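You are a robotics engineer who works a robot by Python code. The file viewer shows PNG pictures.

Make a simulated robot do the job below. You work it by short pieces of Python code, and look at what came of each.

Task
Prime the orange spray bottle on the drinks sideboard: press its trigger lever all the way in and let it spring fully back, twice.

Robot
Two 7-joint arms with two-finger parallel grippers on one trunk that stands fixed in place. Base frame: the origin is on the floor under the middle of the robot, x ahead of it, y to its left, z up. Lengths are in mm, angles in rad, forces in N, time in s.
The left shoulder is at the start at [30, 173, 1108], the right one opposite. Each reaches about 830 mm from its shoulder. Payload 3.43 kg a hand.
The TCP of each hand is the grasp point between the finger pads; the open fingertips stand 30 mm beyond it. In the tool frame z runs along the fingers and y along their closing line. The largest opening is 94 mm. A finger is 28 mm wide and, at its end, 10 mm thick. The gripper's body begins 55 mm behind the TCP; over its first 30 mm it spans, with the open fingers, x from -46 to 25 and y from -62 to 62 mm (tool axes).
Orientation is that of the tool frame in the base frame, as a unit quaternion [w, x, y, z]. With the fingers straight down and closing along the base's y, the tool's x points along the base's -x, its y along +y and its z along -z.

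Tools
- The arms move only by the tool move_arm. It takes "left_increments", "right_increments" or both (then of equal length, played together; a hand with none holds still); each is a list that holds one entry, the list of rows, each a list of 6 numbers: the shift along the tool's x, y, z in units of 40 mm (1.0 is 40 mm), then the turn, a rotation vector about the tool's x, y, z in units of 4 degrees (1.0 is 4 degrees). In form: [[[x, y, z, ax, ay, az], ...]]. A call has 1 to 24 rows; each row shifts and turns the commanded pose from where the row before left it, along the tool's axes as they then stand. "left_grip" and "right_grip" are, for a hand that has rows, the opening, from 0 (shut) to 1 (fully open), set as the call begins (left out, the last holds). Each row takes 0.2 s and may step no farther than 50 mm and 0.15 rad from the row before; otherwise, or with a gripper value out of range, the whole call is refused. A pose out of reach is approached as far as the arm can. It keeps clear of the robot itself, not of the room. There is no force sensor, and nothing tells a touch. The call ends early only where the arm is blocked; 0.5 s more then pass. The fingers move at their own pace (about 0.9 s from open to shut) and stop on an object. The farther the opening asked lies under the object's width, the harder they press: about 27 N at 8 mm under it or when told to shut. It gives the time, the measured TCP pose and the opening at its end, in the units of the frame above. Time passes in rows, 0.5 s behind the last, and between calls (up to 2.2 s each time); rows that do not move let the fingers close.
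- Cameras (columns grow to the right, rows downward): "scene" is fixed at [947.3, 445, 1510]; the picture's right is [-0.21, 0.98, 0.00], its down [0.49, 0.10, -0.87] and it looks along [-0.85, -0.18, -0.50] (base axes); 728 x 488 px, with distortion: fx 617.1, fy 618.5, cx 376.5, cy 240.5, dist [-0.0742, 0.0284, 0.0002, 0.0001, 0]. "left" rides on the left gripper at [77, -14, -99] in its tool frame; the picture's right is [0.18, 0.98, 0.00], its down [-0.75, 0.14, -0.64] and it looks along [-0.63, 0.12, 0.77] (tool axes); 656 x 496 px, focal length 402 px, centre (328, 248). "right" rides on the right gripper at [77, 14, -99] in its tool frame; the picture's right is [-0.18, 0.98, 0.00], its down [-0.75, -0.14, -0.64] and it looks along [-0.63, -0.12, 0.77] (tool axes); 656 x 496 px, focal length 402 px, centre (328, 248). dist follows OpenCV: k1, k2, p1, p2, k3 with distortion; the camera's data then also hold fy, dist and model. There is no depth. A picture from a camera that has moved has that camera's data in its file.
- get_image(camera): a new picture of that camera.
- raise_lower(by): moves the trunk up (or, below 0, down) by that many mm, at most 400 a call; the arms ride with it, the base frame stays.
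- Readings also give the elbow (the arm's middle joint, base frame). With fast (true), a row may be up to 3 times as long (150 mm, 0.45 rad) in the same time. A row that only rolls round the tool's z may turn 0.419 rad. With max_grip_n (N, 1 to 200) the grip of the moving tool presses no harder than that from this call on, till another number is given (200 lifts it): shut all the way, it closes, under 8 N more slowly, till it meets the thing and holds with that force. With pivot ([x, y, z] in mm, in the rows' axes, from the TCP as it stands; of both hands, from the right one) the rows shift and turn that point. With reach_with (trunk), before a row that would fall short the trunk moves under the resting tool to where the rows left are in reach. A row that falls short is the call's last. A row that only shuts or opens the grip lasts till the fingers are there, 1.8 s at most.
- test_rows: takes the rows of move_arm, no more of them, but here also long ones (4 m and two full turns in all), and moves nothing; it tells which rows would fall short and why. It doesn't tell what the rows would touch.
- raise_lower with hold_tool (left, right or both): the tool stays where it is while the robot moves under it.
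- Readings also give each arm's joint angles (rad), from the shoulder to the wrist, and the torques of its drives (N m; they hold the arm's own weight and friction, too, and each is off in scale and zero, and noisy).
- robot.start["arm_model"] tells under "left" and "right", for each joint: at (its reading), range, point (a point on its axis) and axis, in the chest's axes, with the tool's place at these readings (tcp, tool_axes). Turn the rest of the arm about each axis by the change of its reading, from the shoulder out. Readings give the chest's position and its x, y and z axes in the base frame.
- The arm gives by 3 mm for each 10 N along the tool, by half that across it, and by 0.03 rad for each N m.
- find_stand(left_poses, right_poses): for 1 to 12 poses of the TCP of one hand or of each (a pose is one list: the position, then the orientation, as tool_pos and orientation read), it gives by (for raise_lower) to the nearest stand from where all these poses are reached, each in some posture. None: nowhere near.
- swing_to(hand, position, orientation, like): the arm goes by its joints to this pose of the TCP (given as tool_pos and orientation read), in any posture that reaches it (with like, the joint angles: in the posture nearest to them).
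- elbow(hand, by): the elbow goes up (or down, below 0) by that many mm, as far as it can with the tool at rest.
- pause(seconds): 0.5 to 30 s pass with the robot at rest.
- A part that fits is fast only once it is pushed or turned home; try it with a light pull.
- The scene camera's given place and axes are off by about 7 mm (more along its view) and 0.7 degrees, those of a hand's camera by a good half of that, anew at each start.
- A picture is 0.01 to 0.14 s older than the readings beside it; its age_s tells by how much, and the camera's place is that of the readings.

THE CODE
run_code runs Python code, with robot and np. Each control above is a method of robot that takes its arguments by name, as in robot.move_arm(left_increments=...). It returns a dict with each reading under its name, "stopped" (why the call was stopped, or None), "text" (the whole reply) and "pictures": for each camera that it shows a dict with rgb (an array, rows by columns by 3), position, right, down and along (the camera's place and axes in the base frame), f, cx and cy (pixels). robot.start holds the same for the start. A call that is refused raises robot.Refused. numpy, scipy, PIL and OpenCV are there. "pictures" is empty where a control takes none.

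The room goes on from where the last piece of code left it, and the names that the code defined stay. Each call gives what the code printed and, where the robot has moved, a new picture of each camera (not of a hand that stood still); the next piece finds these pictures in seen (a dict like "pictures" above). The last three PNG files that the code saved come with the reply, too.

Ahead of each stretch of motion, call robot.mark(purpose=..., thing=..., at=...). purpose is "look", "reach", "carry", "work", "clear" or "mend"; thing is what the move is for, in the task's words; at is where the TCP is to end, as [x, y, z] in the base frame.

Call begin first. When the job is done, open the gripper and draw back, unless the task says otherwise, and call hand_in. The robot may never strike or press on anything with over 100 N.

Request:
begin()

```text
The code runs in /workdir/runs/start0.
clock: 0.0
left_tool_pos: [146.8, 526.6, 1134.6]
left_orientation: [0.0, 0.0, 1.0, -0.001]
left_gripper_width: 93.8
left_joint angles: [0.915, -0.18, -0.183, 1.815, -0.202, 1.196, -1.054]
left_joint torques: [-0.28, -12.25, 2.83, -8.47, 0.2, -0.05, 0.12]
left_elbow: [10.0, 273.5, 1415.6]
right_tool_pos: [467.1, 76.1, 1164.5]
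right_orientation: [0.0, 0.0, 1.0, 0.0]
right_gripper_width: 94.2
right_joint angles: [-0.67, 0.766, -0.061, 1.089, -0.241, 1.499, 0.665]
right_joint torques: [-3.79, -12.48, 0.91, -5.73, 0.1, -0.04, -0.33]
right_elbow: [225.8, -100.4, 1354.5]
trunk travel left (down, up): [-225.0, 185.0]
chest position: [0.1, 0.1, 1108.3]
chest axes: [[1.0, 0.0, 0.0], [0.0, 1.0, 0.0], [0.0, 0.0, 1.0]]
at 0 s; pictures: scene, right, left
```

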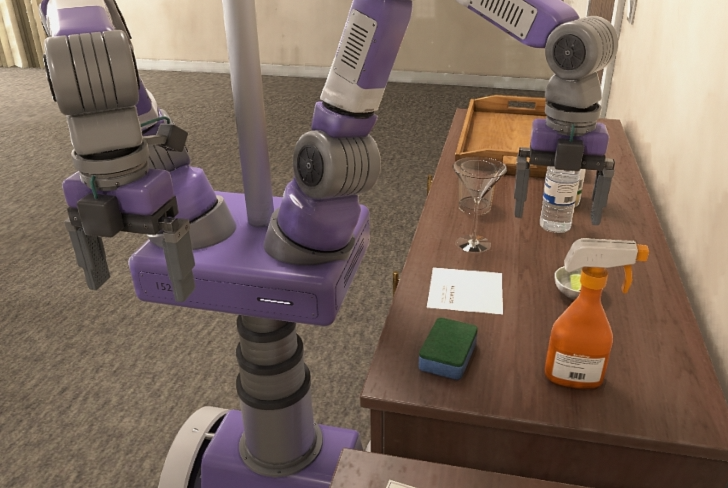

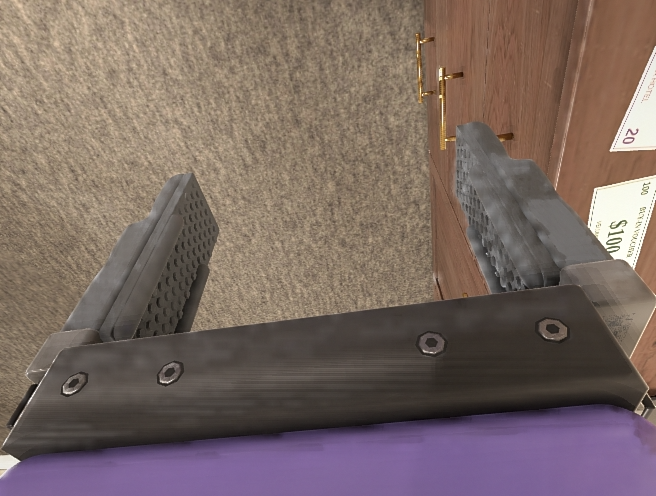

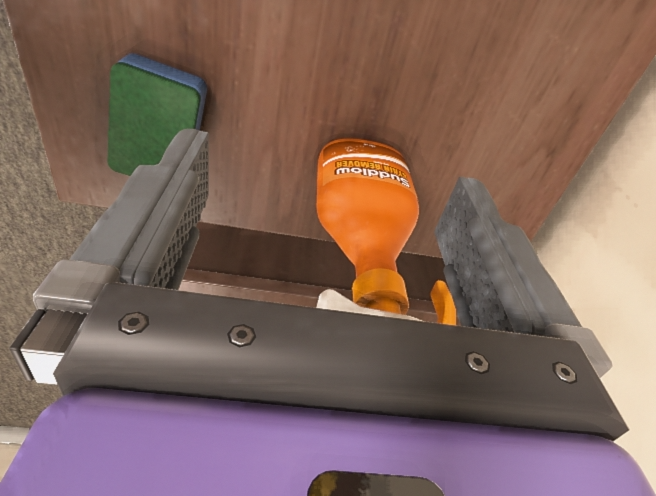

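```python
import numpy as np, cv2
from PIL import Image
st=robot.start
print(st.keys())
for k,v in st['pictures'].items():
    print(k,{a:(b if a!='rgb' else b.shape) for a,b in v.items()})
print(st['arm_model'])
print(st['text'])
im=st['pictures']['scene']['rgb']
Image.fromarray(im[215:405,520:680]).resize((160*6,190*6),Image.BICUBIC).save('a.png')
im=st['pictures']['left']['rgb']
Image.fromarray(im[120:350,290:490]).resize((200*5,230*5),Image.BICUBIC).save('b.png')
Image.fromarray(st['pictures']['scene']['rgb']).resize((728*2,488*2),Image.BICUBIC).save('c.png')
```

```text
dict_keys(['stopped', 'text', 'clock', 'left_tool_pos', 'left_orientation', 'left_gripper_width', 'left_joint angles', 'left_joint torques', 'left_elbow', 'right_tool_pos', 'right_orientation', 'right_gripper_width', 'right_joint angles', 'right_joint torques', 'right_elbow', 'trunk travel left (down, up)', 'chest position', 'chest axes', 'pictures', 'arm_model'])
scene {'position': array([ 947.3,  445. , 1510. ]), 'right': array([-0.2087,  0.978 ,  0.    ]), 'down': array([ 0.4869,  0.1039, -0.8673]), 'along': array([-0.8482, -0.181 , -0.4979]), 'f': 617.1, 'cx': 376.5, 'cy': 240.5, 'fy': 618.5, 'dist': array([-0.0742,  0.0284,  0.0002,  0.0001,  0.    ]), 'model': 'radial', 'age_s': 0.101, 'rgb': (488, 728, 3)}
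right {'position': array([ 389.6,   91. , 1263.3]), 'right': array([1.838e-01, 9.830e-01, 2.000e-04]), 'down': array([ 0.7524, -0.1409,  0.6435]), 'along': array([ 0.6325, -0.1182, -0.7654]), 'f': 402.3, 'cx': 328.0, 'cy': 248.0, 'age_s': 0.093, 'rgb': (496, 656, 3)}
left {'position': array([  72. ,  511.5, 1233.4]), 'right': array([-1.824e-01,  9.832e-01, -3.000e-04]), 'down': array([0.7537, 0.14  , 0.6422]), 'along': array([ 0.6314,  0.117 , -0.7666]), 'f': 402.3, 'cx': 328.0, 'cy': 248.0, 'age_s': 0.092, 'rgb': (496, 656, 3)}
{'left': {'at': [0.91403, -0.17994, -0.18396, 1.81479, -0.20316, 1.19538, -1.05488], 'range': [[-2.25147, 2.25147], [-1.46608, 2.05949], [-2.56563, 2.56563], [0.03491, 2.56563], [-2.86234, 2.86234], [-2.00713, 2.00713], [-3.00197, 3.00197]], 'point': [[30.0, 119.2, -148.5], [30.0, 173.4, 0.0], [19.4, 193.2, 94.1], [10.6, 270.7, 308.8], [54.4, 362.4, 306.2], [147.2, 526.2, 232.0], [147.2, 526.2, 162.0]], 'axis': [[0.0, 0.3429, 0.9394], [-0.792, 0.5736, -0.2094], [0.1092, -0.2043, -0.9728], [-0.8885, 0.4187, -0.1877], [-0.4589, -0.8093, 0.3667], [-0.8699, 0.4932, 0.0], [0.0, 0.0, 1.0]], 'slides': [False, False, False, False, False, False, False], 'tcp': [147.2, 526.2, 27.0], 'tool_axes': [[-1.0, -0.0001, 0.0], [-0.0001, 1.0, 0.0], [0.0, 0.0, -1.0]]}, 'right': {'at': [-0.67003, 0.7655, -0.06074, 1.08874, -0.2412, 1.49889, 0.66497], 'range': [[-2.25147, 2.25147], [-1.46608, 2.05949], [-2.56563, 2.56563], [0.03491, 2.56563], [-2.86234, 2.86234], [-2.00713, 2.00713], [-3.00197, 3.00197]], 'point': [[30.0, -119.2, -148.5], [30.0, -173.4, 0.0], [82.5, -158.3, 79.8], [226.4, -101.1, 247.8], [308.4, -47.6, 275.3], [467.2, 76.9, 260.8], [467.2, 76.9, 190.8]], 'axis': [[0.0, 0.3429, -0.9394], [-0.621, 0.7363, 0.2688], [0.5431, 0.157, 0.8249], [-0.5856, 0.7748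, 0.2381], [0.785, 0.6153, -0.0718], [-0.6169, 0.787, -0.0001], [0.0001, -0.0001, -1.0]], 'slides': [False, False, False, False, False, False, False], 'tcp': [467.3, 76.9, 55.8], 'tool_axes': [[-1.0, 0.0002, -0.0001], [0.0002, 1.0, -0.0001], [0.0001, -0.0001, -1.0]]}}
clock: 0.0
left_tool_pos: [146.8, 526.6, 1134.6]
left_orientation: [0.0, 0.0, 1.0, -0.001]
left_gripper_width: 93.8
left_joint angles: [0.915, -0.18, -0.183, 1.815, -0.202, 1.196, -1.054]
left_joint torques: [-0.28, -12.25, 2.83, -8.47, 0.2, -0.05, 0.12]
left_elbow: [10.0, 273.5, 1415.6]
right_tool_pos: [467.1, 76.1, 1164.5]
right_orientation: [0.0, 0.0, 1.0, 0.0]
right_gripper_width: 94.2
right_joint angles: [-0.67, 0.766, -0.061, 1.089, -0.241, 1.499, 0.665]
right_joint torques: [-3.79, -12.48, 0.91, -5.73, 0.1, -0.04, -0.33]
right_elbow: [225.8, -100.4, 1354.5]
trunk travel left (down, up): [-225.0, 185.0]
chest position: [0.1, 0.1, 1108.3]
chest axes: [[1.0, 0.0, 0.0], [0.0, 1.0, 0.0], [0.0, 0.0, 1.0]]
at 0 s; pictures: a.png, b.png, c.png
```

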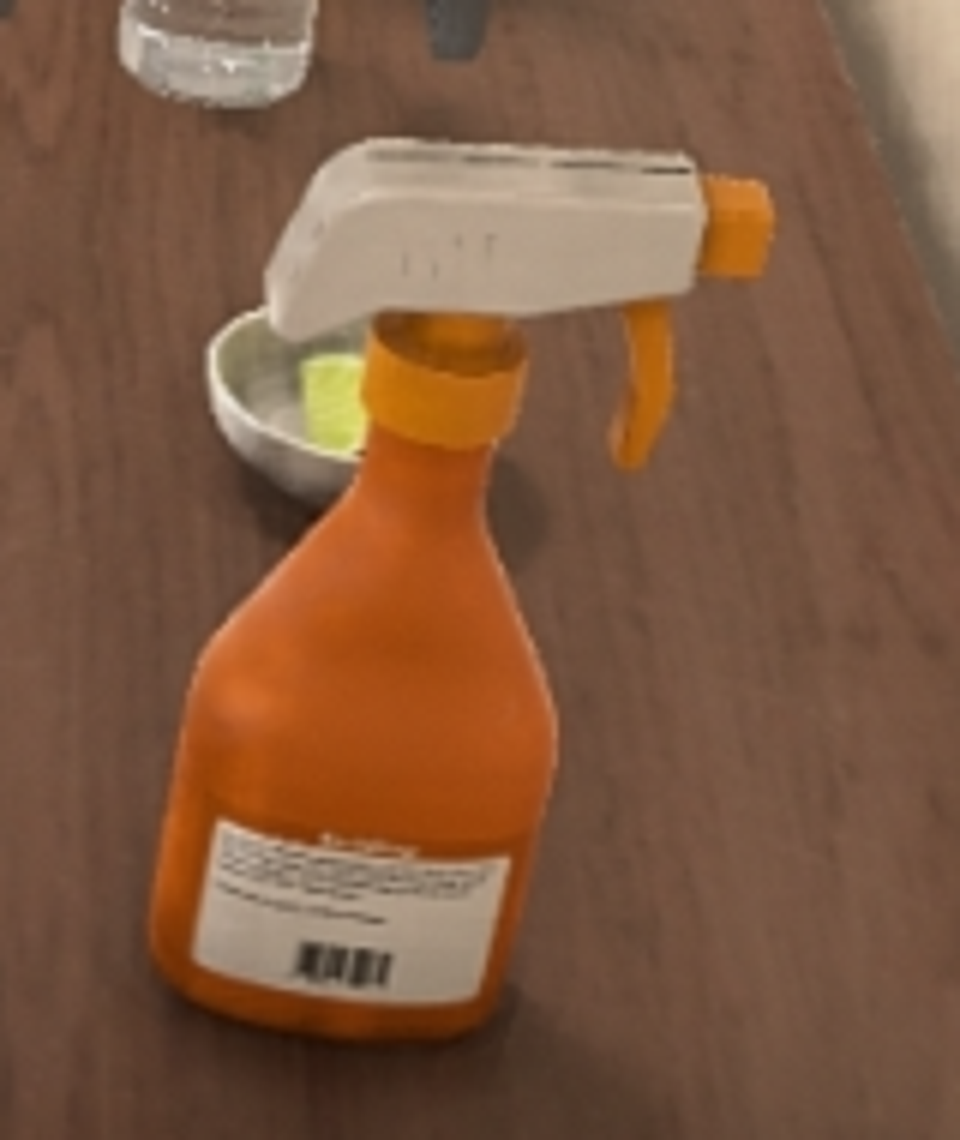

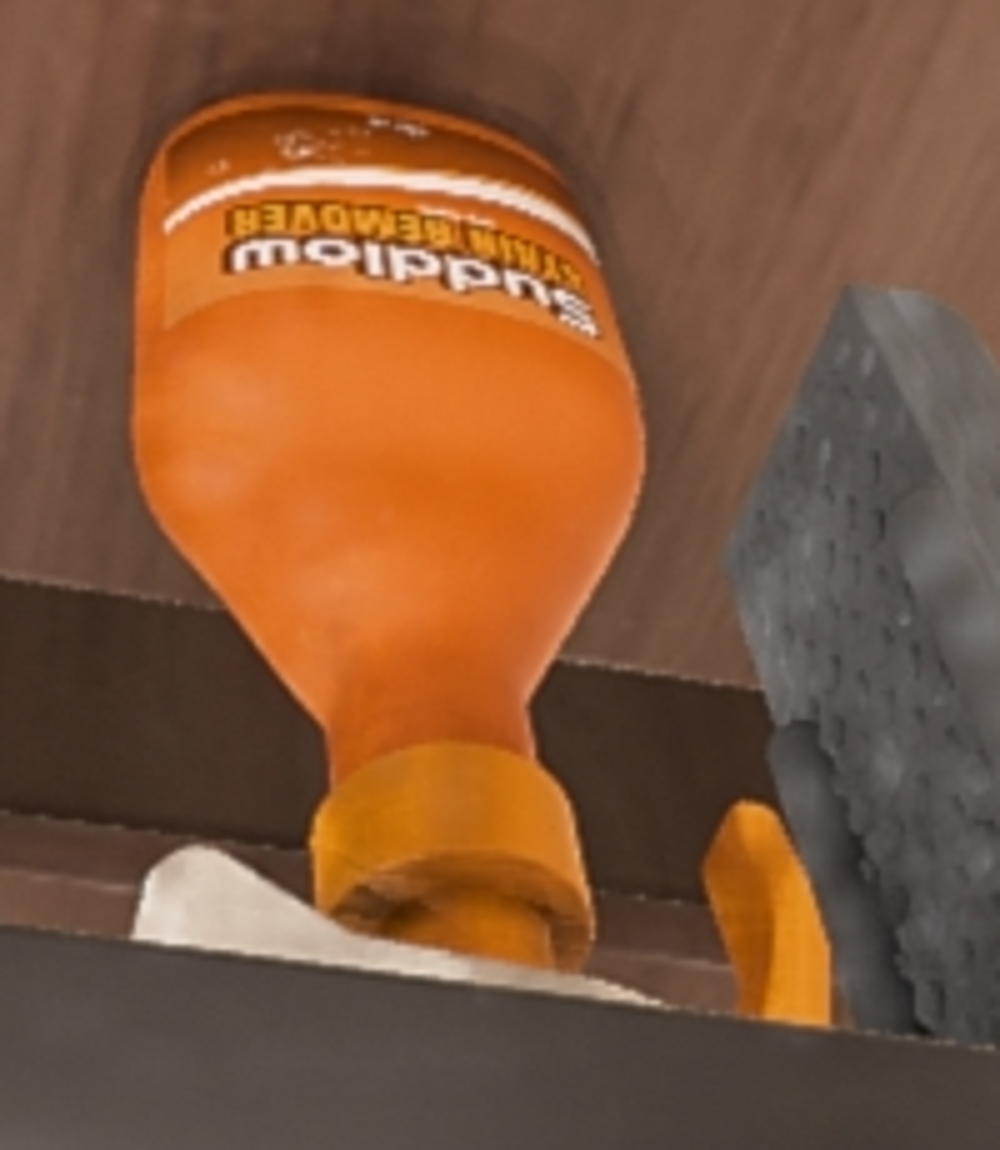

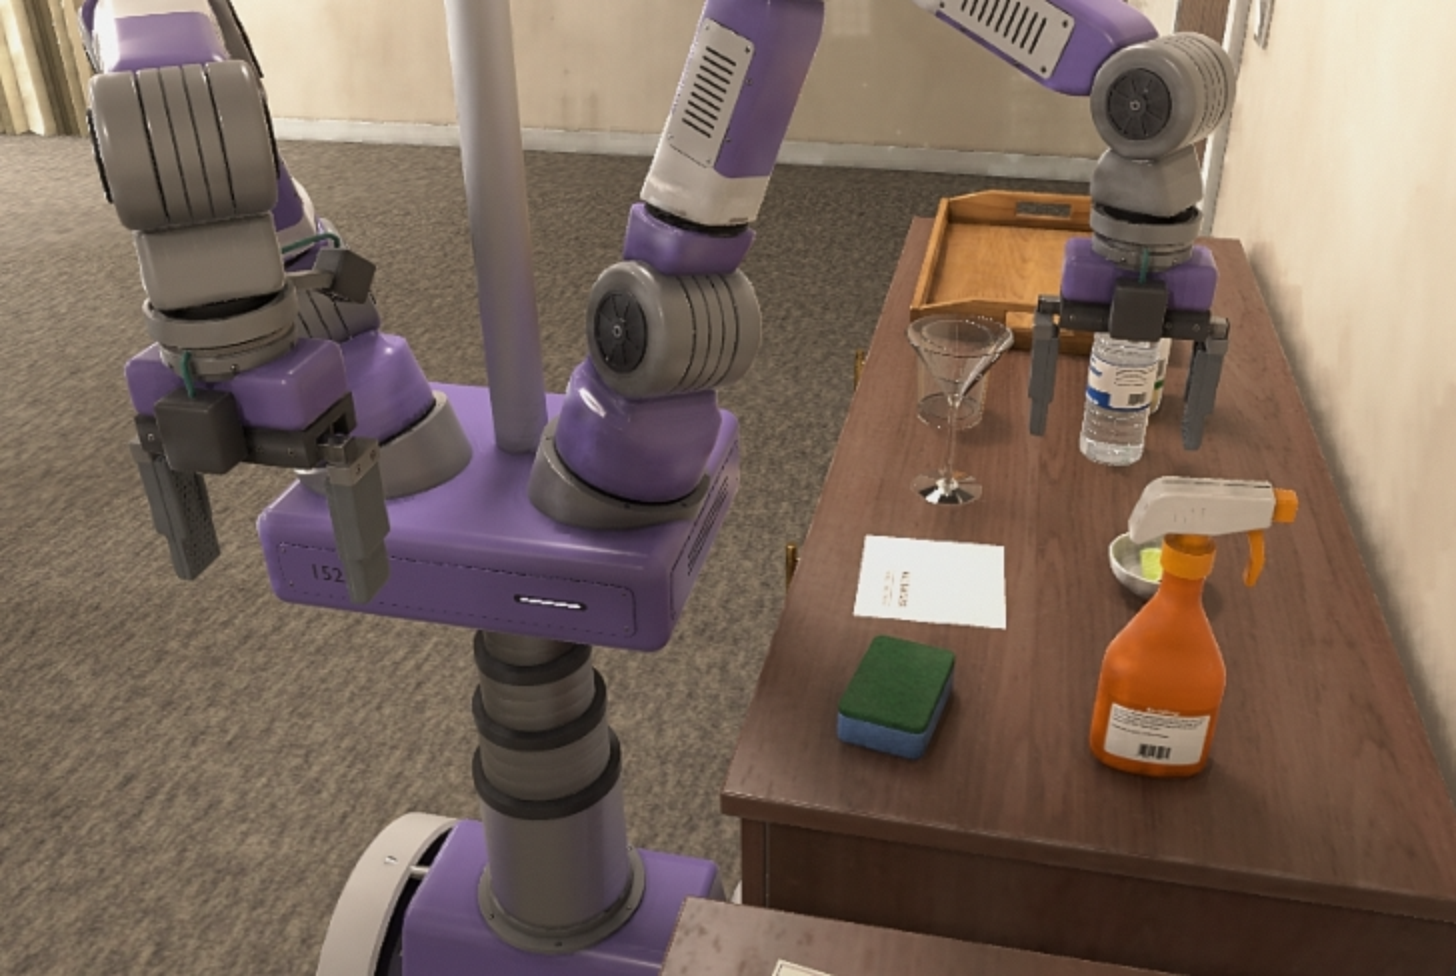

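```python
def ray(cam,u,v):
    fy=cam.get('fy',cam['f'])
    if 'dist' in cam and cam['dist'] is not None:
        K=np.array([[cam['f'],0,cam['cx']],[0,fy,cam['cy']],[0,0,1]])
        p=cv2.undistortPoints(np.array([[[u,v]]],float),K,np.array(cam['dist']))[0,0]
    else:
        p=[(u-cam['cx'])/cam['f'],(v-cam['cy'])/fy]
    d=p[0]*cam['right']+p[1]*cam['down']+cam['along']
    return np.array(cam['position'],float),d/np.linalg.norm(d)
def proj(cam,P):
    P=np.array(P,float)-cam['position']
    x,y,z=P@cam['right'],P@cam['down'],P@cam['along']
    x/=z;y/=z
    if 'dist' in cam and cam['dist'] is not None:
        k1,k2,p1,p2,k3=cam['dist']; r2=x*x+y*y; s=1+k1*r2+k2*r2*r2+k3*r2**3
        x,y=x*s+2*p1*x*y+p2*(r2+2*x*x), y*s+p1*(r2+2*y*y)+2*p2*x*y
    return np.array([cam['f']*x+cam['cx'],cam.get('fy',cam['f'])*y+cam['cy']])
def tri(obs):
    A=np.zeros((3,3));b=np.zeros(3);R=[]
    for cam,(u,v) in obs:
        o,d=ray(cam,u,v);M=np.eye(3)-np.outer(d,d);A+=M;b+=M@o;R.append((o,M))
    P=np.linalg.solve(A,b)
    return P.round(1),[round(float(np.linalg.norm(M@(P-o))),1) for o,M in R]
def onz(cam,u,v,z):
    o,d=ray(cam,u,v);return (o+d*(z-o[2])/d[2]).round(1)
def onx(cam,u,v,x):
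    o,d=ray(cam,u,v);return (o+d*(x-o[0])/d[0]).round(1)
S0=st['pictures']['scene'];L0=st['pictures']['left']
s=lambda x,y:(520+x/6-.5,215+y/6-.5)
l=lambda x,y:(290+x/5-.5,120+y/5-.5)
print('trig tip',tri([(S0,s(630,462)),(L0,l(750,808))]))
print('tail',tri([(S0,s(298,335)),(L0,l(190,852))]))
print('collar top c',tri([(S0,s(448,340)),(L0,l(460,925))]))
print('collar bottom c',tri([(S0,s(440,405)),(L0,l(440,815))]))
print('front corner top',tri([(S0,(361,397)),(L0,(57,201))]))
Image.fromarray(L0['rgb']).resize((656*2,496*2),Image.BICUBIC).save('a.png')
```

```text
trig tip (array([ 236.4,  619.5, 1053. ]), [5.8, 5.8])
tail (array([ 233.1,  545.8, 1075.8]), [4.9, 4.9])
collar top c (array([ 235.7,  577.2, 1079.5]), [4.6, 4.6])
collar bottom c (array([ 235.4,  577.5, 1062.5]), [5.6, 5.6])
front corner top (array([335.6, 291.1, 900.1]), [1.7, 1.7])
at 0 s; pictures: a.png
```

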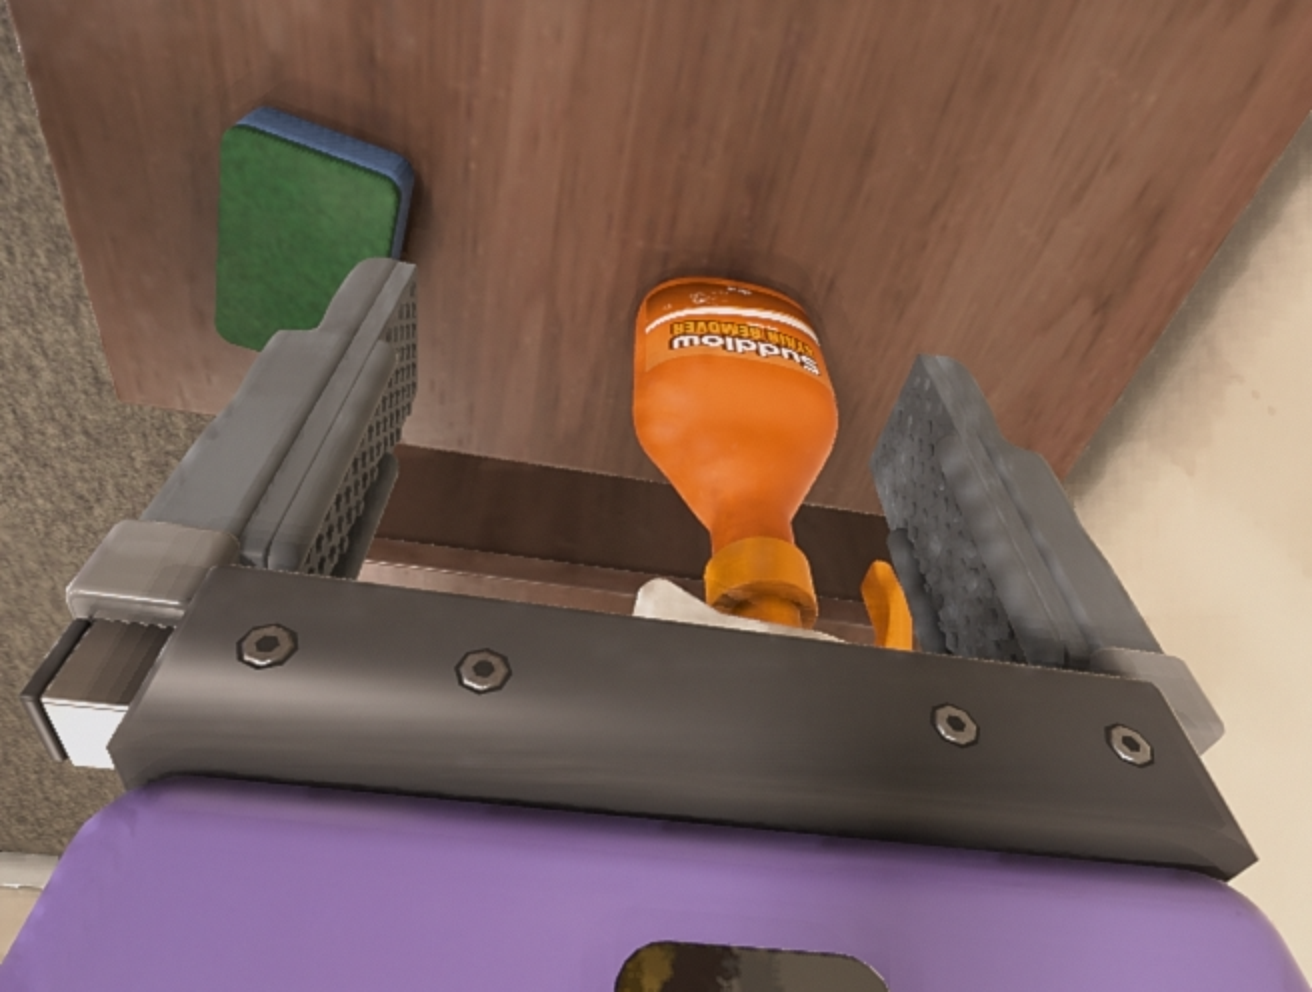

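```python
from scipy.spatial.transform import Rotation as Rot
def Rq(q): return Rot.from_quat([q[1],q[2],q[3],q[0]]).as_matrix()
def crop(cam,box,sc,pts=(),name='a.png',lines=()):
    x0,y0,x1,y1=box
    im=np.array(Image.fromarray(cam['rgb'][y0:y1,x0:x1]).resize(((x1-x0)*sc,(y1-y0)*sc),Image.BICUBIC))
    f=lambda P:tuple(int(round(c)) for c in (proj(cam,P)+.5-[x0,y0])*sc)
    for P in pts: cv2.circle(im,f(P),3,(0,255,0),-1)
    for ln in lines:
        for a,b in zip(ln[:-1],ln[1:]): cv2.line(im,f(a),f(b),(0,255,255),1,cv2.LINE_AA)
    if name: Image.fromarray(im).save(name)
    return im
def fingers(p,R,w):
    L=[]
    for sg in(-1,1):
        L.append([p+R@np.array([x,sg*w/2,z]) for x,z in[(14,-40),(14,30),(-14,30),(-14,-40)]])
        L.append([p+R@np.array([x,sg*(w/2+y),30]) for x,y in[(14,0),(14,10),(-14,10),(-14,0)]])
    return L
pl=np.array(st['left_tool_pos']);Rl=Rq(st['left_orientation']);pr=np.array(st['right_tool_pos']);Rr=Rq(st['right_orientation'])
crop(S0,(500,130,630,240),8,lines=fingers(pl,Rl,94),name='a.png')
crop(S0,(55,190,210,315),7,lines=fingers(pr,Rr,94),name='b.png')
crop(L0,(20,100,640,400),2,lines=fingers(pl,Rl,94),name='c.png')
for z in (880,890,900):
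    print(z,'bowl',onz(S0,580,290,z),'water',onz(S0,555,226,z),'martini',onz(S0,474,245,z),'spray front',onz(S0,574,388,z),'corner',onz(S0,361,397,z),onz(L0,57,201,z),'back edge',onz(S0,727,383,z),onz(L0,533,240,z), 'spray near',onz(L0,360,139,z))
```

```text
880 bowl [-27.1 614.2 880. ] water [-267.3  578.5  880. ] martini [-149.3  413.2  880. ] spray front [236.  588.1 880. ] corner [316.6 287.8 880. ] [351.8 275.6 880. ] back edge [181.  815.3 880. ] [309.3 790.4 880. ] spray near [227.  570.6 880. ]
890 bowl [-11.6 611.6 890. ] water [-248.   576.4  890. ] martini [-131.9  413.7  890. ] spray front [247.2 585.8 890. ] corner [326.6 290.3 890. ] [343.9 282.3 890. ] back edge [193.1 809.4 890. ] [302.6 782.5 890. ] spray near [222.7 568.9 890. ]
900 bowl [  3.8 608.9 900. ] water [-228.7  574.2  900. ] martini [-114.5  414.2  900. ] spray front [258.5 583.5 900. ] corner [336.6 292.8 900. ] [336.  288.9 900. ] back edge [205.3 803.5 900. ] [295.9 774.6 900. ] spray near [218.3 567.2 900. ]
at 0 s; pictures: a.png, b.png, c.png
```

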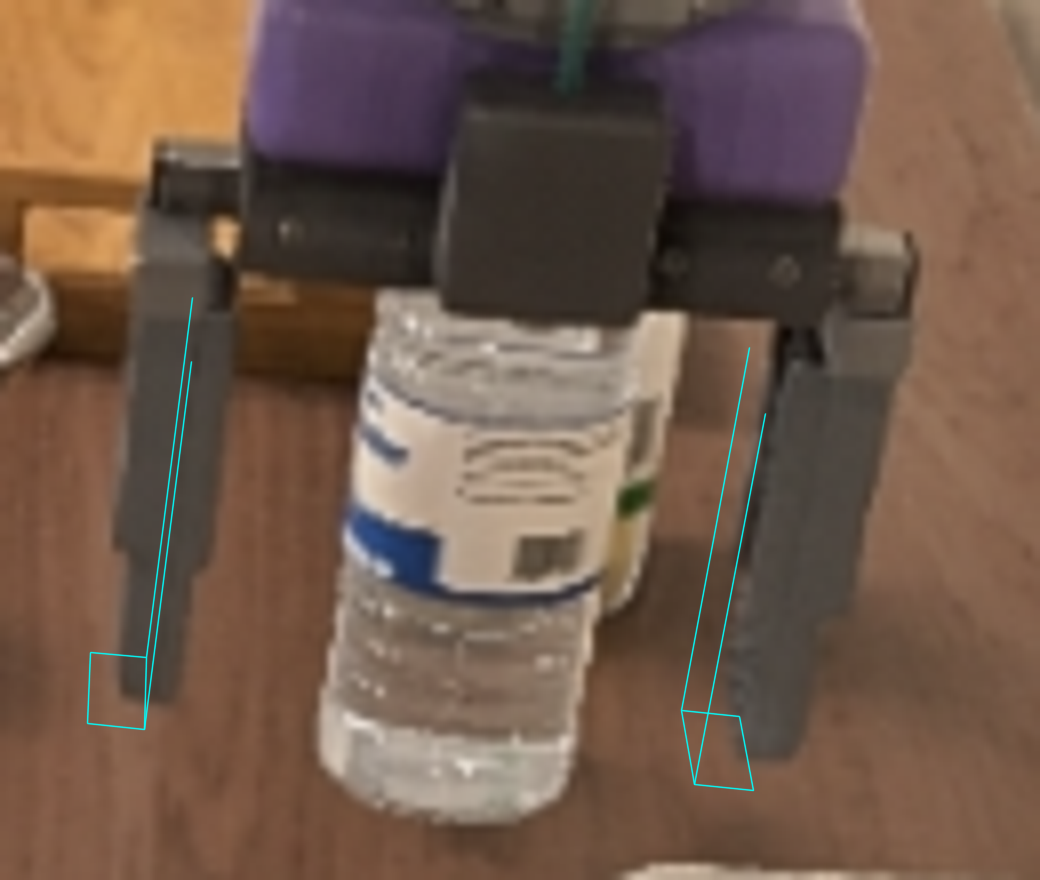

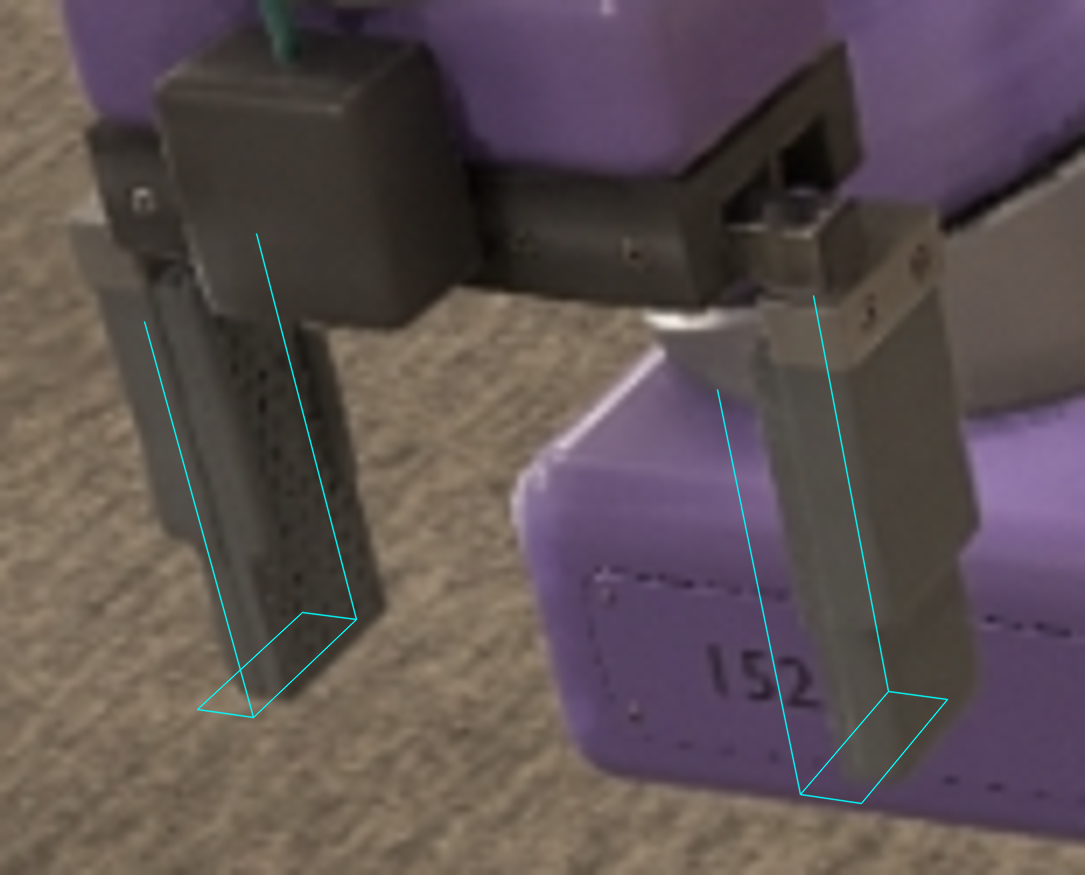

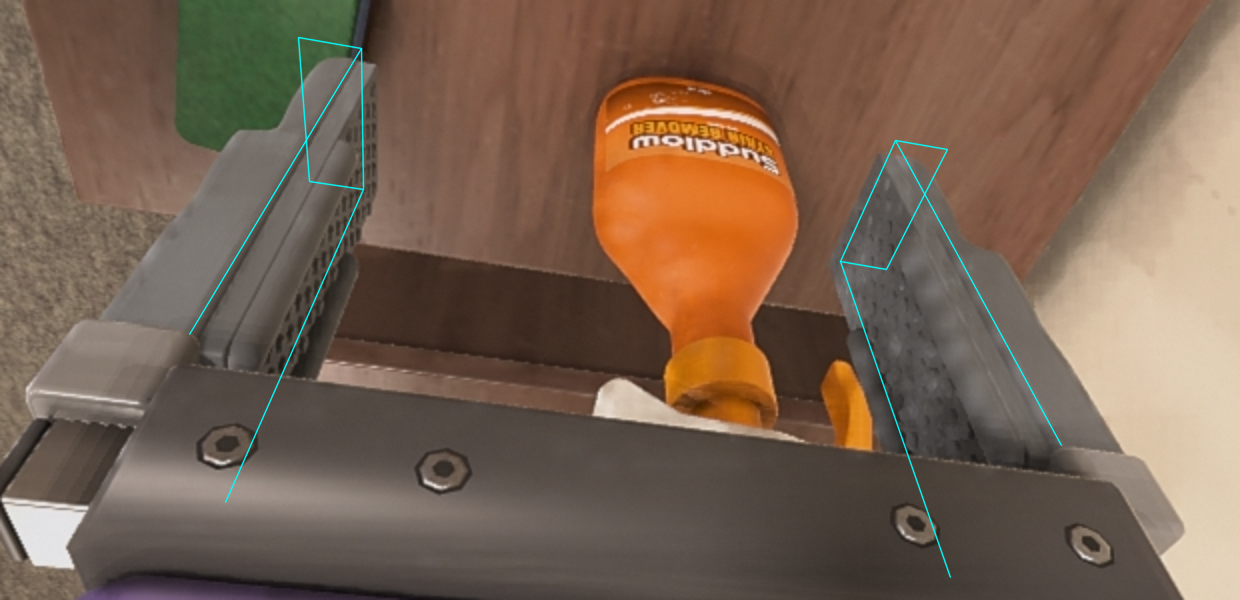

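```python
def avg(camname,n=4):
    ims=[robot.get_image(camera=camname)['pictures'][camname] for _ in range(n)]
    c=dict(ims[-1]);c['rgb']=np.mean([i['rgb'] for i in ims],0).round().astype(np.uint8);return c
S0=avg('scene');L0=avg('left')
def grid(cam,box,sc,name,step=10,lines=()):
    im=crop(cam,box,sc,name=None,lines=lines);x0,y0,x1,y1=box
    for u in range((x0//step+1)*step,x1,step):
        X=int((u+.5-x0)*sc);cv2.line(im,(X,0),(X,8),(255,255,0),1);cv2.putText(im,str(u),(X-14,22),0,.4,(255,255,0),1)
    for v in range((y0//step+1)*step,y1,step):
        Y=int((v+.5-y0)*sc);cv2.line(im,(0,Y),(8,Y),(255,255,0),1);cv2.putText(im,str(v),(10,Y+4),0,.4,(255,255,0),1)
    Image.fromarray(im).save(name)
grid(S0,(555,230,660,320),12,'a.png')
grid(L0,(305,235,475,335),8,'b.png')
grid(S0,(350,260,520,420),7,'c.png')
def rows_to(p0,R0,wps):
    """wps: list of (p,R) absolute poses, one for each row"""
    rows=[];p,R=np.array(p0,float),R0
    for q,Q in wps:
        q=np.array(q,float)
        rows.append(list(R.T@(q-p)/40)+list(np.degrees(Rot.from_matrix(R.T@Q).as_rotvec())/4))
        p,R=q,Q
    return [[[float(x) for x in r] for r in rows]]
def interp(p0,R0,p1,R1,n,ease=True):
    rv=Rot.from_matrix(R0.T@R1).as_rotvec();out=[]
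    for i in range(1,n+1):
        t=i/n
        if ease: t=0.5*t+0.5*(3*t*t-2*t**3)
        out.append((np.array(p0)+(np.array(p1)-np.array(p0))*t,R0@Rot.from_rotvec(rv*t).as_matrix()))
    return out
RH=np.array([[0,0,-1],[0,1,0],[1,0,0]],float).T
print(np.linalg.det(RH))
w=interp(pl,Rl,[160,592,1055],RH,15)+interp([160,592,1055],RH,[235,592,1055],RH,4)
r=robot.test_rows(left_increments=rows_to(pl,Rl,w));print(r['text'])
```

```text
1.0
every row is in reach
at 0 s; pictures: scene, a.png, b.png, c.png
```

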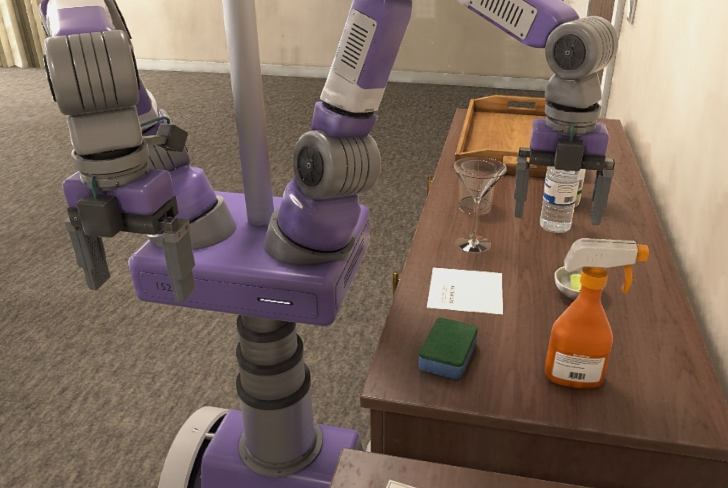

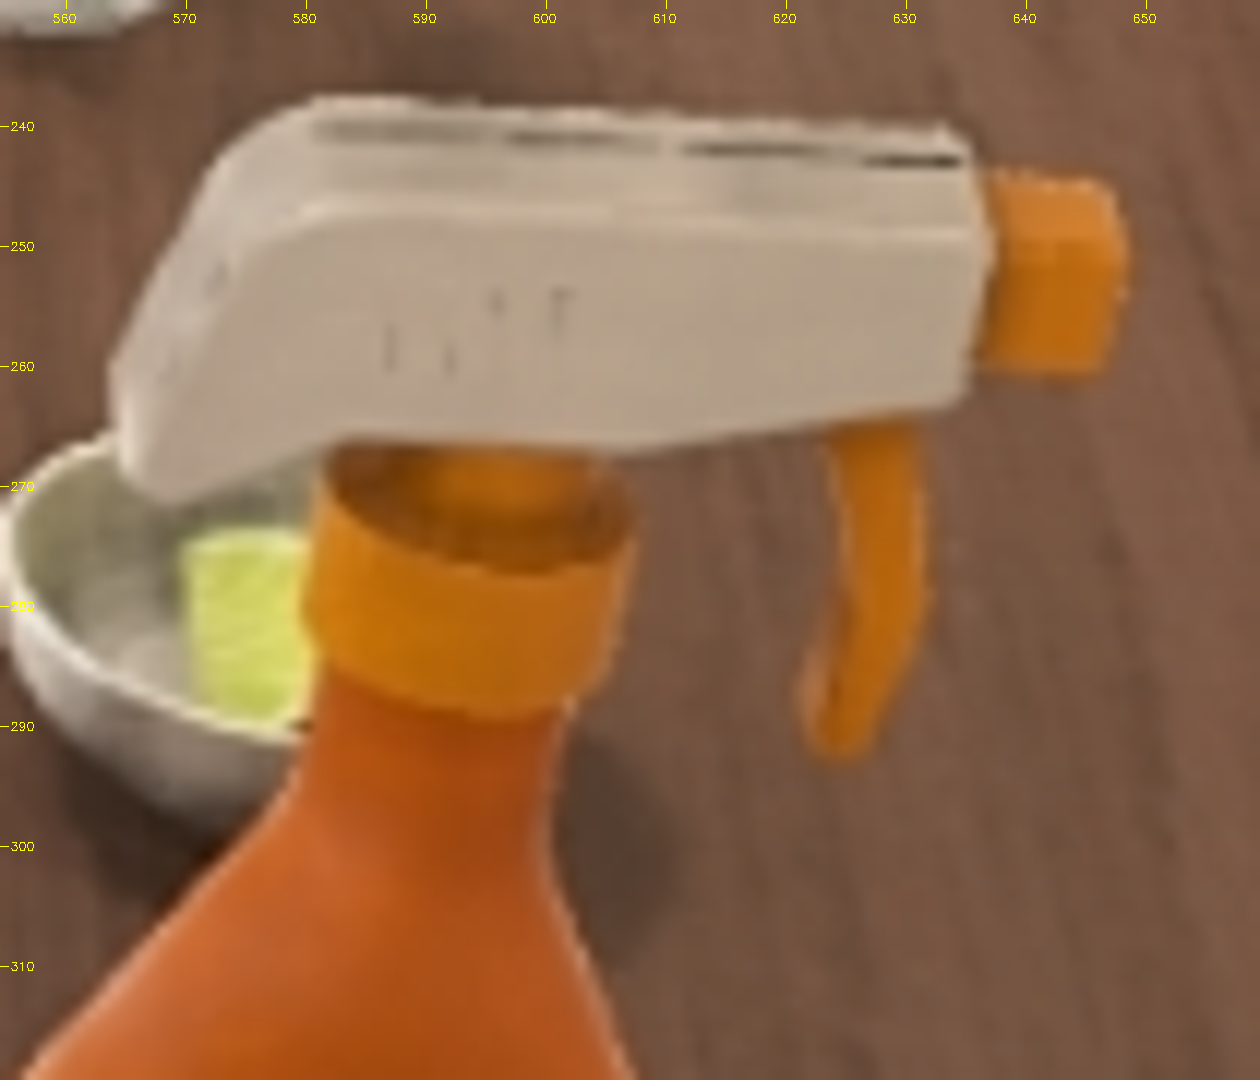

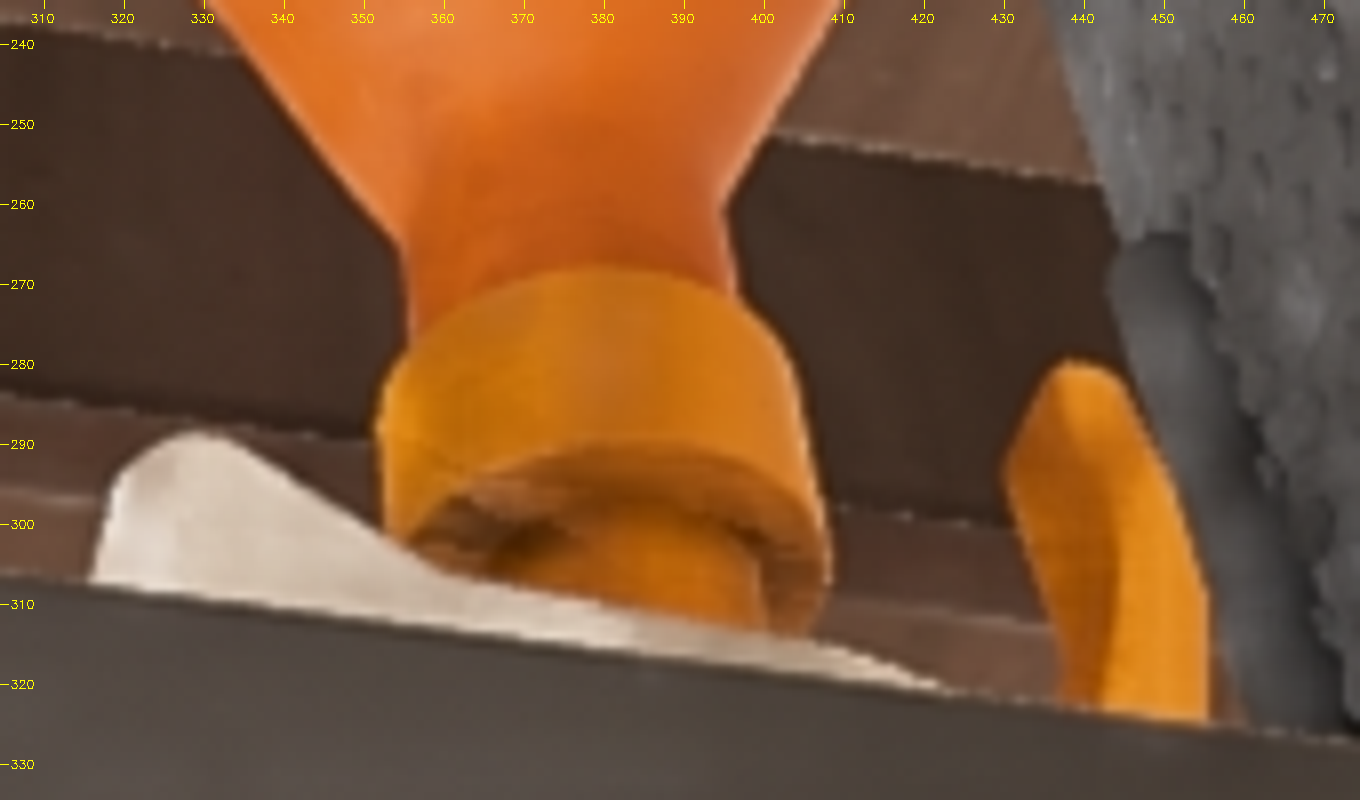

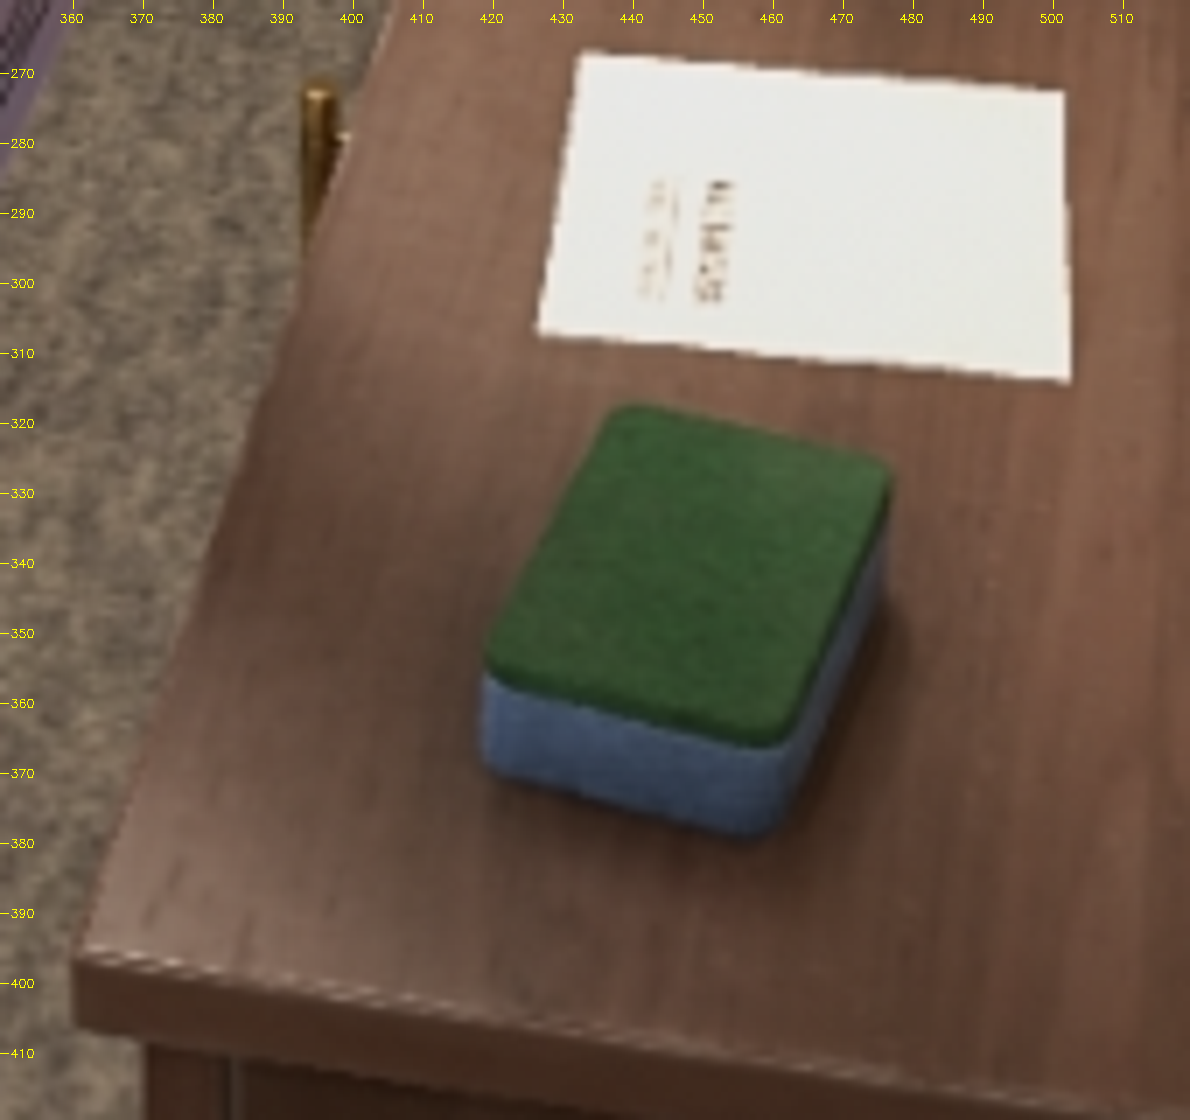

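```python
Sc=dict(S0);Sc['cx']=S0['cx']+4.6;Sc['cy']=S0['cy']-2.8
print('tip',tri([(Sc,(624.3,291)),(L0,(438,285))]))
print('tail',tri([(Sc,(568.5,271)),(Sc,(568.5,271)),(L0,(329,289))]))
print('collar top',tri([(Sc,(594.3,270.8)),(L0,(381.5,306))]))
print('collar bot',tri([(Sc,(592.5,282)),(L0,(378.5,284))]))
for z in(1110,1115,1120):
    a,b=onz(Sc,583,237.3,z),onz(Sc,633,239.9,z);print(a,b,np.degrees(np.arctan2(*(b-a)[[0,1]])))
    a,b=onz(Sc,583,246.3,z),onz(Sc,635,249.2,z);print(a,b,np.degrees(np.arctan2(*(b-a)[[0,1]])))
for n,(u,v),x in[('trig top front',(631,265),241),('trig knee',(632,277),241),('trig low front',(630.5,284),241),('tip',(625,293),241),('tail',(568.5,271.3),247),('tail back',(564,262),235),('neck base back',(579.5,295),235),('neck base front',(600.2,301),235),('collar top back',(581.3,269.5),235),('collar top front',(607.4,272),235),('collar bot back',(579.7,280.5),235),('nozzle',(648.5,251),243),('head under',(606,267),247),('head under front',(634,263.3),247)]:
    print(n,onx(Sc,u,v,x))
for n,(u,v),x in[('tip',(439,279.5),229),('knee',(455.5,309),229),('tail',(329,288.5),223),('neck base back',(354.5,265),235),('neck base front',(395,260),235),('collar bot back',(351.7,286),235),('collar top front',(408.5,305),235)]:
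    print('L',n,onx(L0,u,v,x))
```

```text
tip (array([ 239.5,  616.4, 1052.2]), [2.4, 2.4])
tail (array([ 235.4,  543.7, 1071.8]), [0.7, 0.7, 1.4])
collar top (array([ 237.9,  574.9, 1077.6]), [1.4, 1.4])
collar bot (array([ 237.7,  575.2, 1060.1]), [1.8, 1.8])
[ 209.5  558.7 1110. ] [ 202.6  623.3 1110. ] -6.096712931425984
[ 233.5  557.1 1110. ] [ 227.   622.5 1110. ] -5.675894713573161
[ 218.7  557.3 1115. ] [ 212.   621.1 1115. ] -5.994981207567428
[ 242.4  555.7 1115. ] [ 236.   620.3 1115. ] -5.657899302405318
[ 227.9  555.9 1120. ] [ 221.3  618.8 1120. ] -5.99003855621336
[ 251.3  554.3 1120. ] [ 245.   618.1 1120. ] -5.6394514332394605
trig top front [ 241.   618.8 1094.4]
trig knee [ 241.   623.4 1076.9]
trig low front [ 241.   623.7 1066.1]
tip [ 241.   619.6 1051.4]
tail [ 247.   542.8 1078.7]
tail back [ 235.   536.8 1084.7]
neck base back [ 235.   564.2 1036.3]
neck base front [ 235.   592.2 1030.5]
collar top back [ 235.   560.2 1076.2]
collar top front [ 235.   593.3 1076.7]
collar bot back [ 235.   560.8 1059. ]
nozzle [ 243.   635.  1118.3]
head under [ 247.   587.8 1091.1]
head under front [ 247.   620.4 1100.9]
L tip [ 229.   609.4 1057.7]
L knee [ 229.   614.2 1080.6]
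L tail [ 223.   540.  1083.4]
L neck base back [ 235.   558.5 1048.3]
L neck base front [ 235.  586. 1038.]
L collar bot back [ 235.   555.8 1067.1]
L collar top front [ 235.   589.  1076.4]
at 0 s; pictures: none, as the robot has not moved
```

```python
def Rtool(yaw,roll=0):
    return Rot.from_euler('z',yaw,degrees=True).as_matrix()@Rot.from_euler('x',-roll,degrees=True).as_matrix()@RH
Rc=Rtool(5.5);pc=np.array([160,582.,1056])
w=interp(pl,Rl,pc,Rc,15)
rows=rows_to(pl,Rl,w)
print(np.abs(np.array(rows[0])).max(0), robot.test_rows(left_increments=rows)['text'])
robot.mark(purpose='reach',thing='trigger lever of the orange spray bottle',at=pc.tolist())
r=robot.move_arm(left_increments=rows);print(r['text'])
```

```text
[0.11925441 0.11095126 0.15452226 0.09178026 1.87187877 0.08803668] every row is in reach
clock: 3.5
left_tool_pos: [160.8, 582.6, 1057.8]
left_orientation: [0.707, -0.032, 0.705, 0.035]
left_gripper_width: 93.8
left_joint angles: [1.251, 0.489, -0.63, 1.984, 1.669, 1.913, -2.745]
left_joint torques: [0.26, -19.27, 0.53, -3.91, 0.8, 1.44, 0.09]
left_elbow: [65.4, 430.5, 1303.5]
right_tool_pos: [467.0, 76.1, 1164.6]
right_orientation: [0.0, 0.0, 1.0, 0.0]
right_gripper_width: 94.2
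right_joint angles: [-0.67, 0.766, -0.061, 1.087, -0.241, 1.501, 0.665]
right_joint torques: [-3.79, -12.33, 0.83, -5.86, 0.06, -0.05, -0.32]
right_elbow: [223.4, -100.6, 1355.9]
left joints allow a turn about the tool's z of: [0.175, -5.76]
trunk travel left (down, up): [-225.0, 185.0]
chest position: [0.0, 0.1, 1107.9]
chest axes: [[1.0, 0.0, 0.0001], [0.0, 1.0, 0.0], [-0.0001, 0.0, 1.0]]
at 4 s; pictures: scene, left
```

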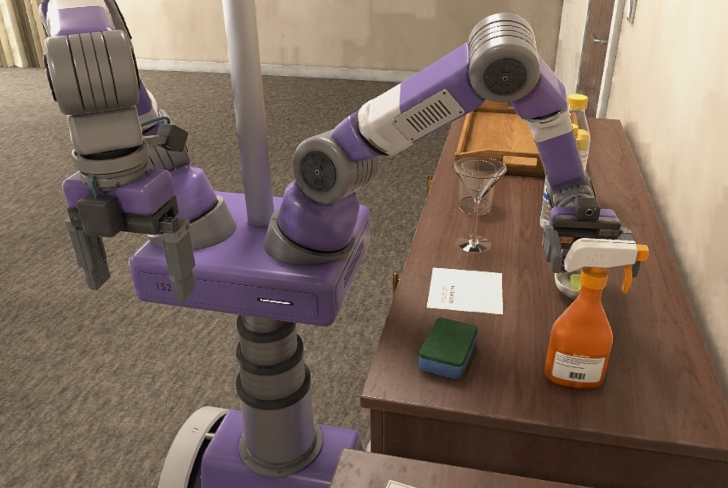

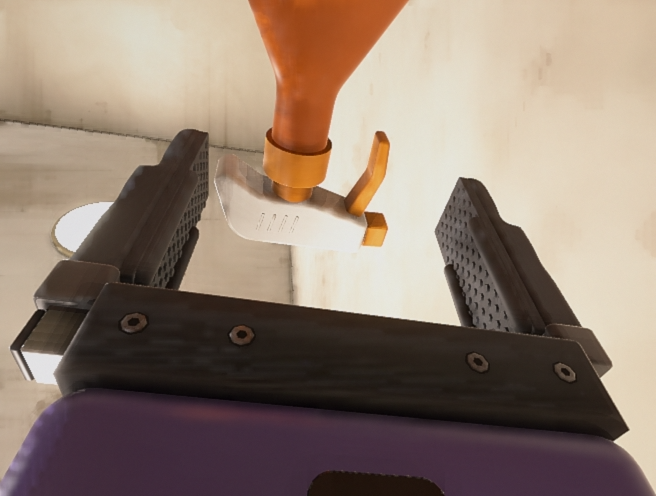

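```python
r1=r
L1=avg('left');S1=avg('scene')
print({k:v for k,v in L1.items() if k!='rgb'})
grid(L1,(205,80,405,260),6,'a.png')
p1=np.array(r['left_tool_pos']);R1=Rq(r['left_orientation'])
grid(S1,(530,185,660,320),8,'b.png',lines=fingers(p1,R1,94))
```

```text
{'position': array([ 64.3, 559. , 981. ]), 'right': array([-0.0949,  0.979 , -0.1804]), 'down': array([-0.6549,  0.0751,  0.7519]), 'along': array([0.7497, 0.1895, 0.6341]), 'f': 402.3, 'cx': 328.0, 'cy': 248.0, 'age_s': 0.098}
at 4 s; pictures: a.png, b.png
```

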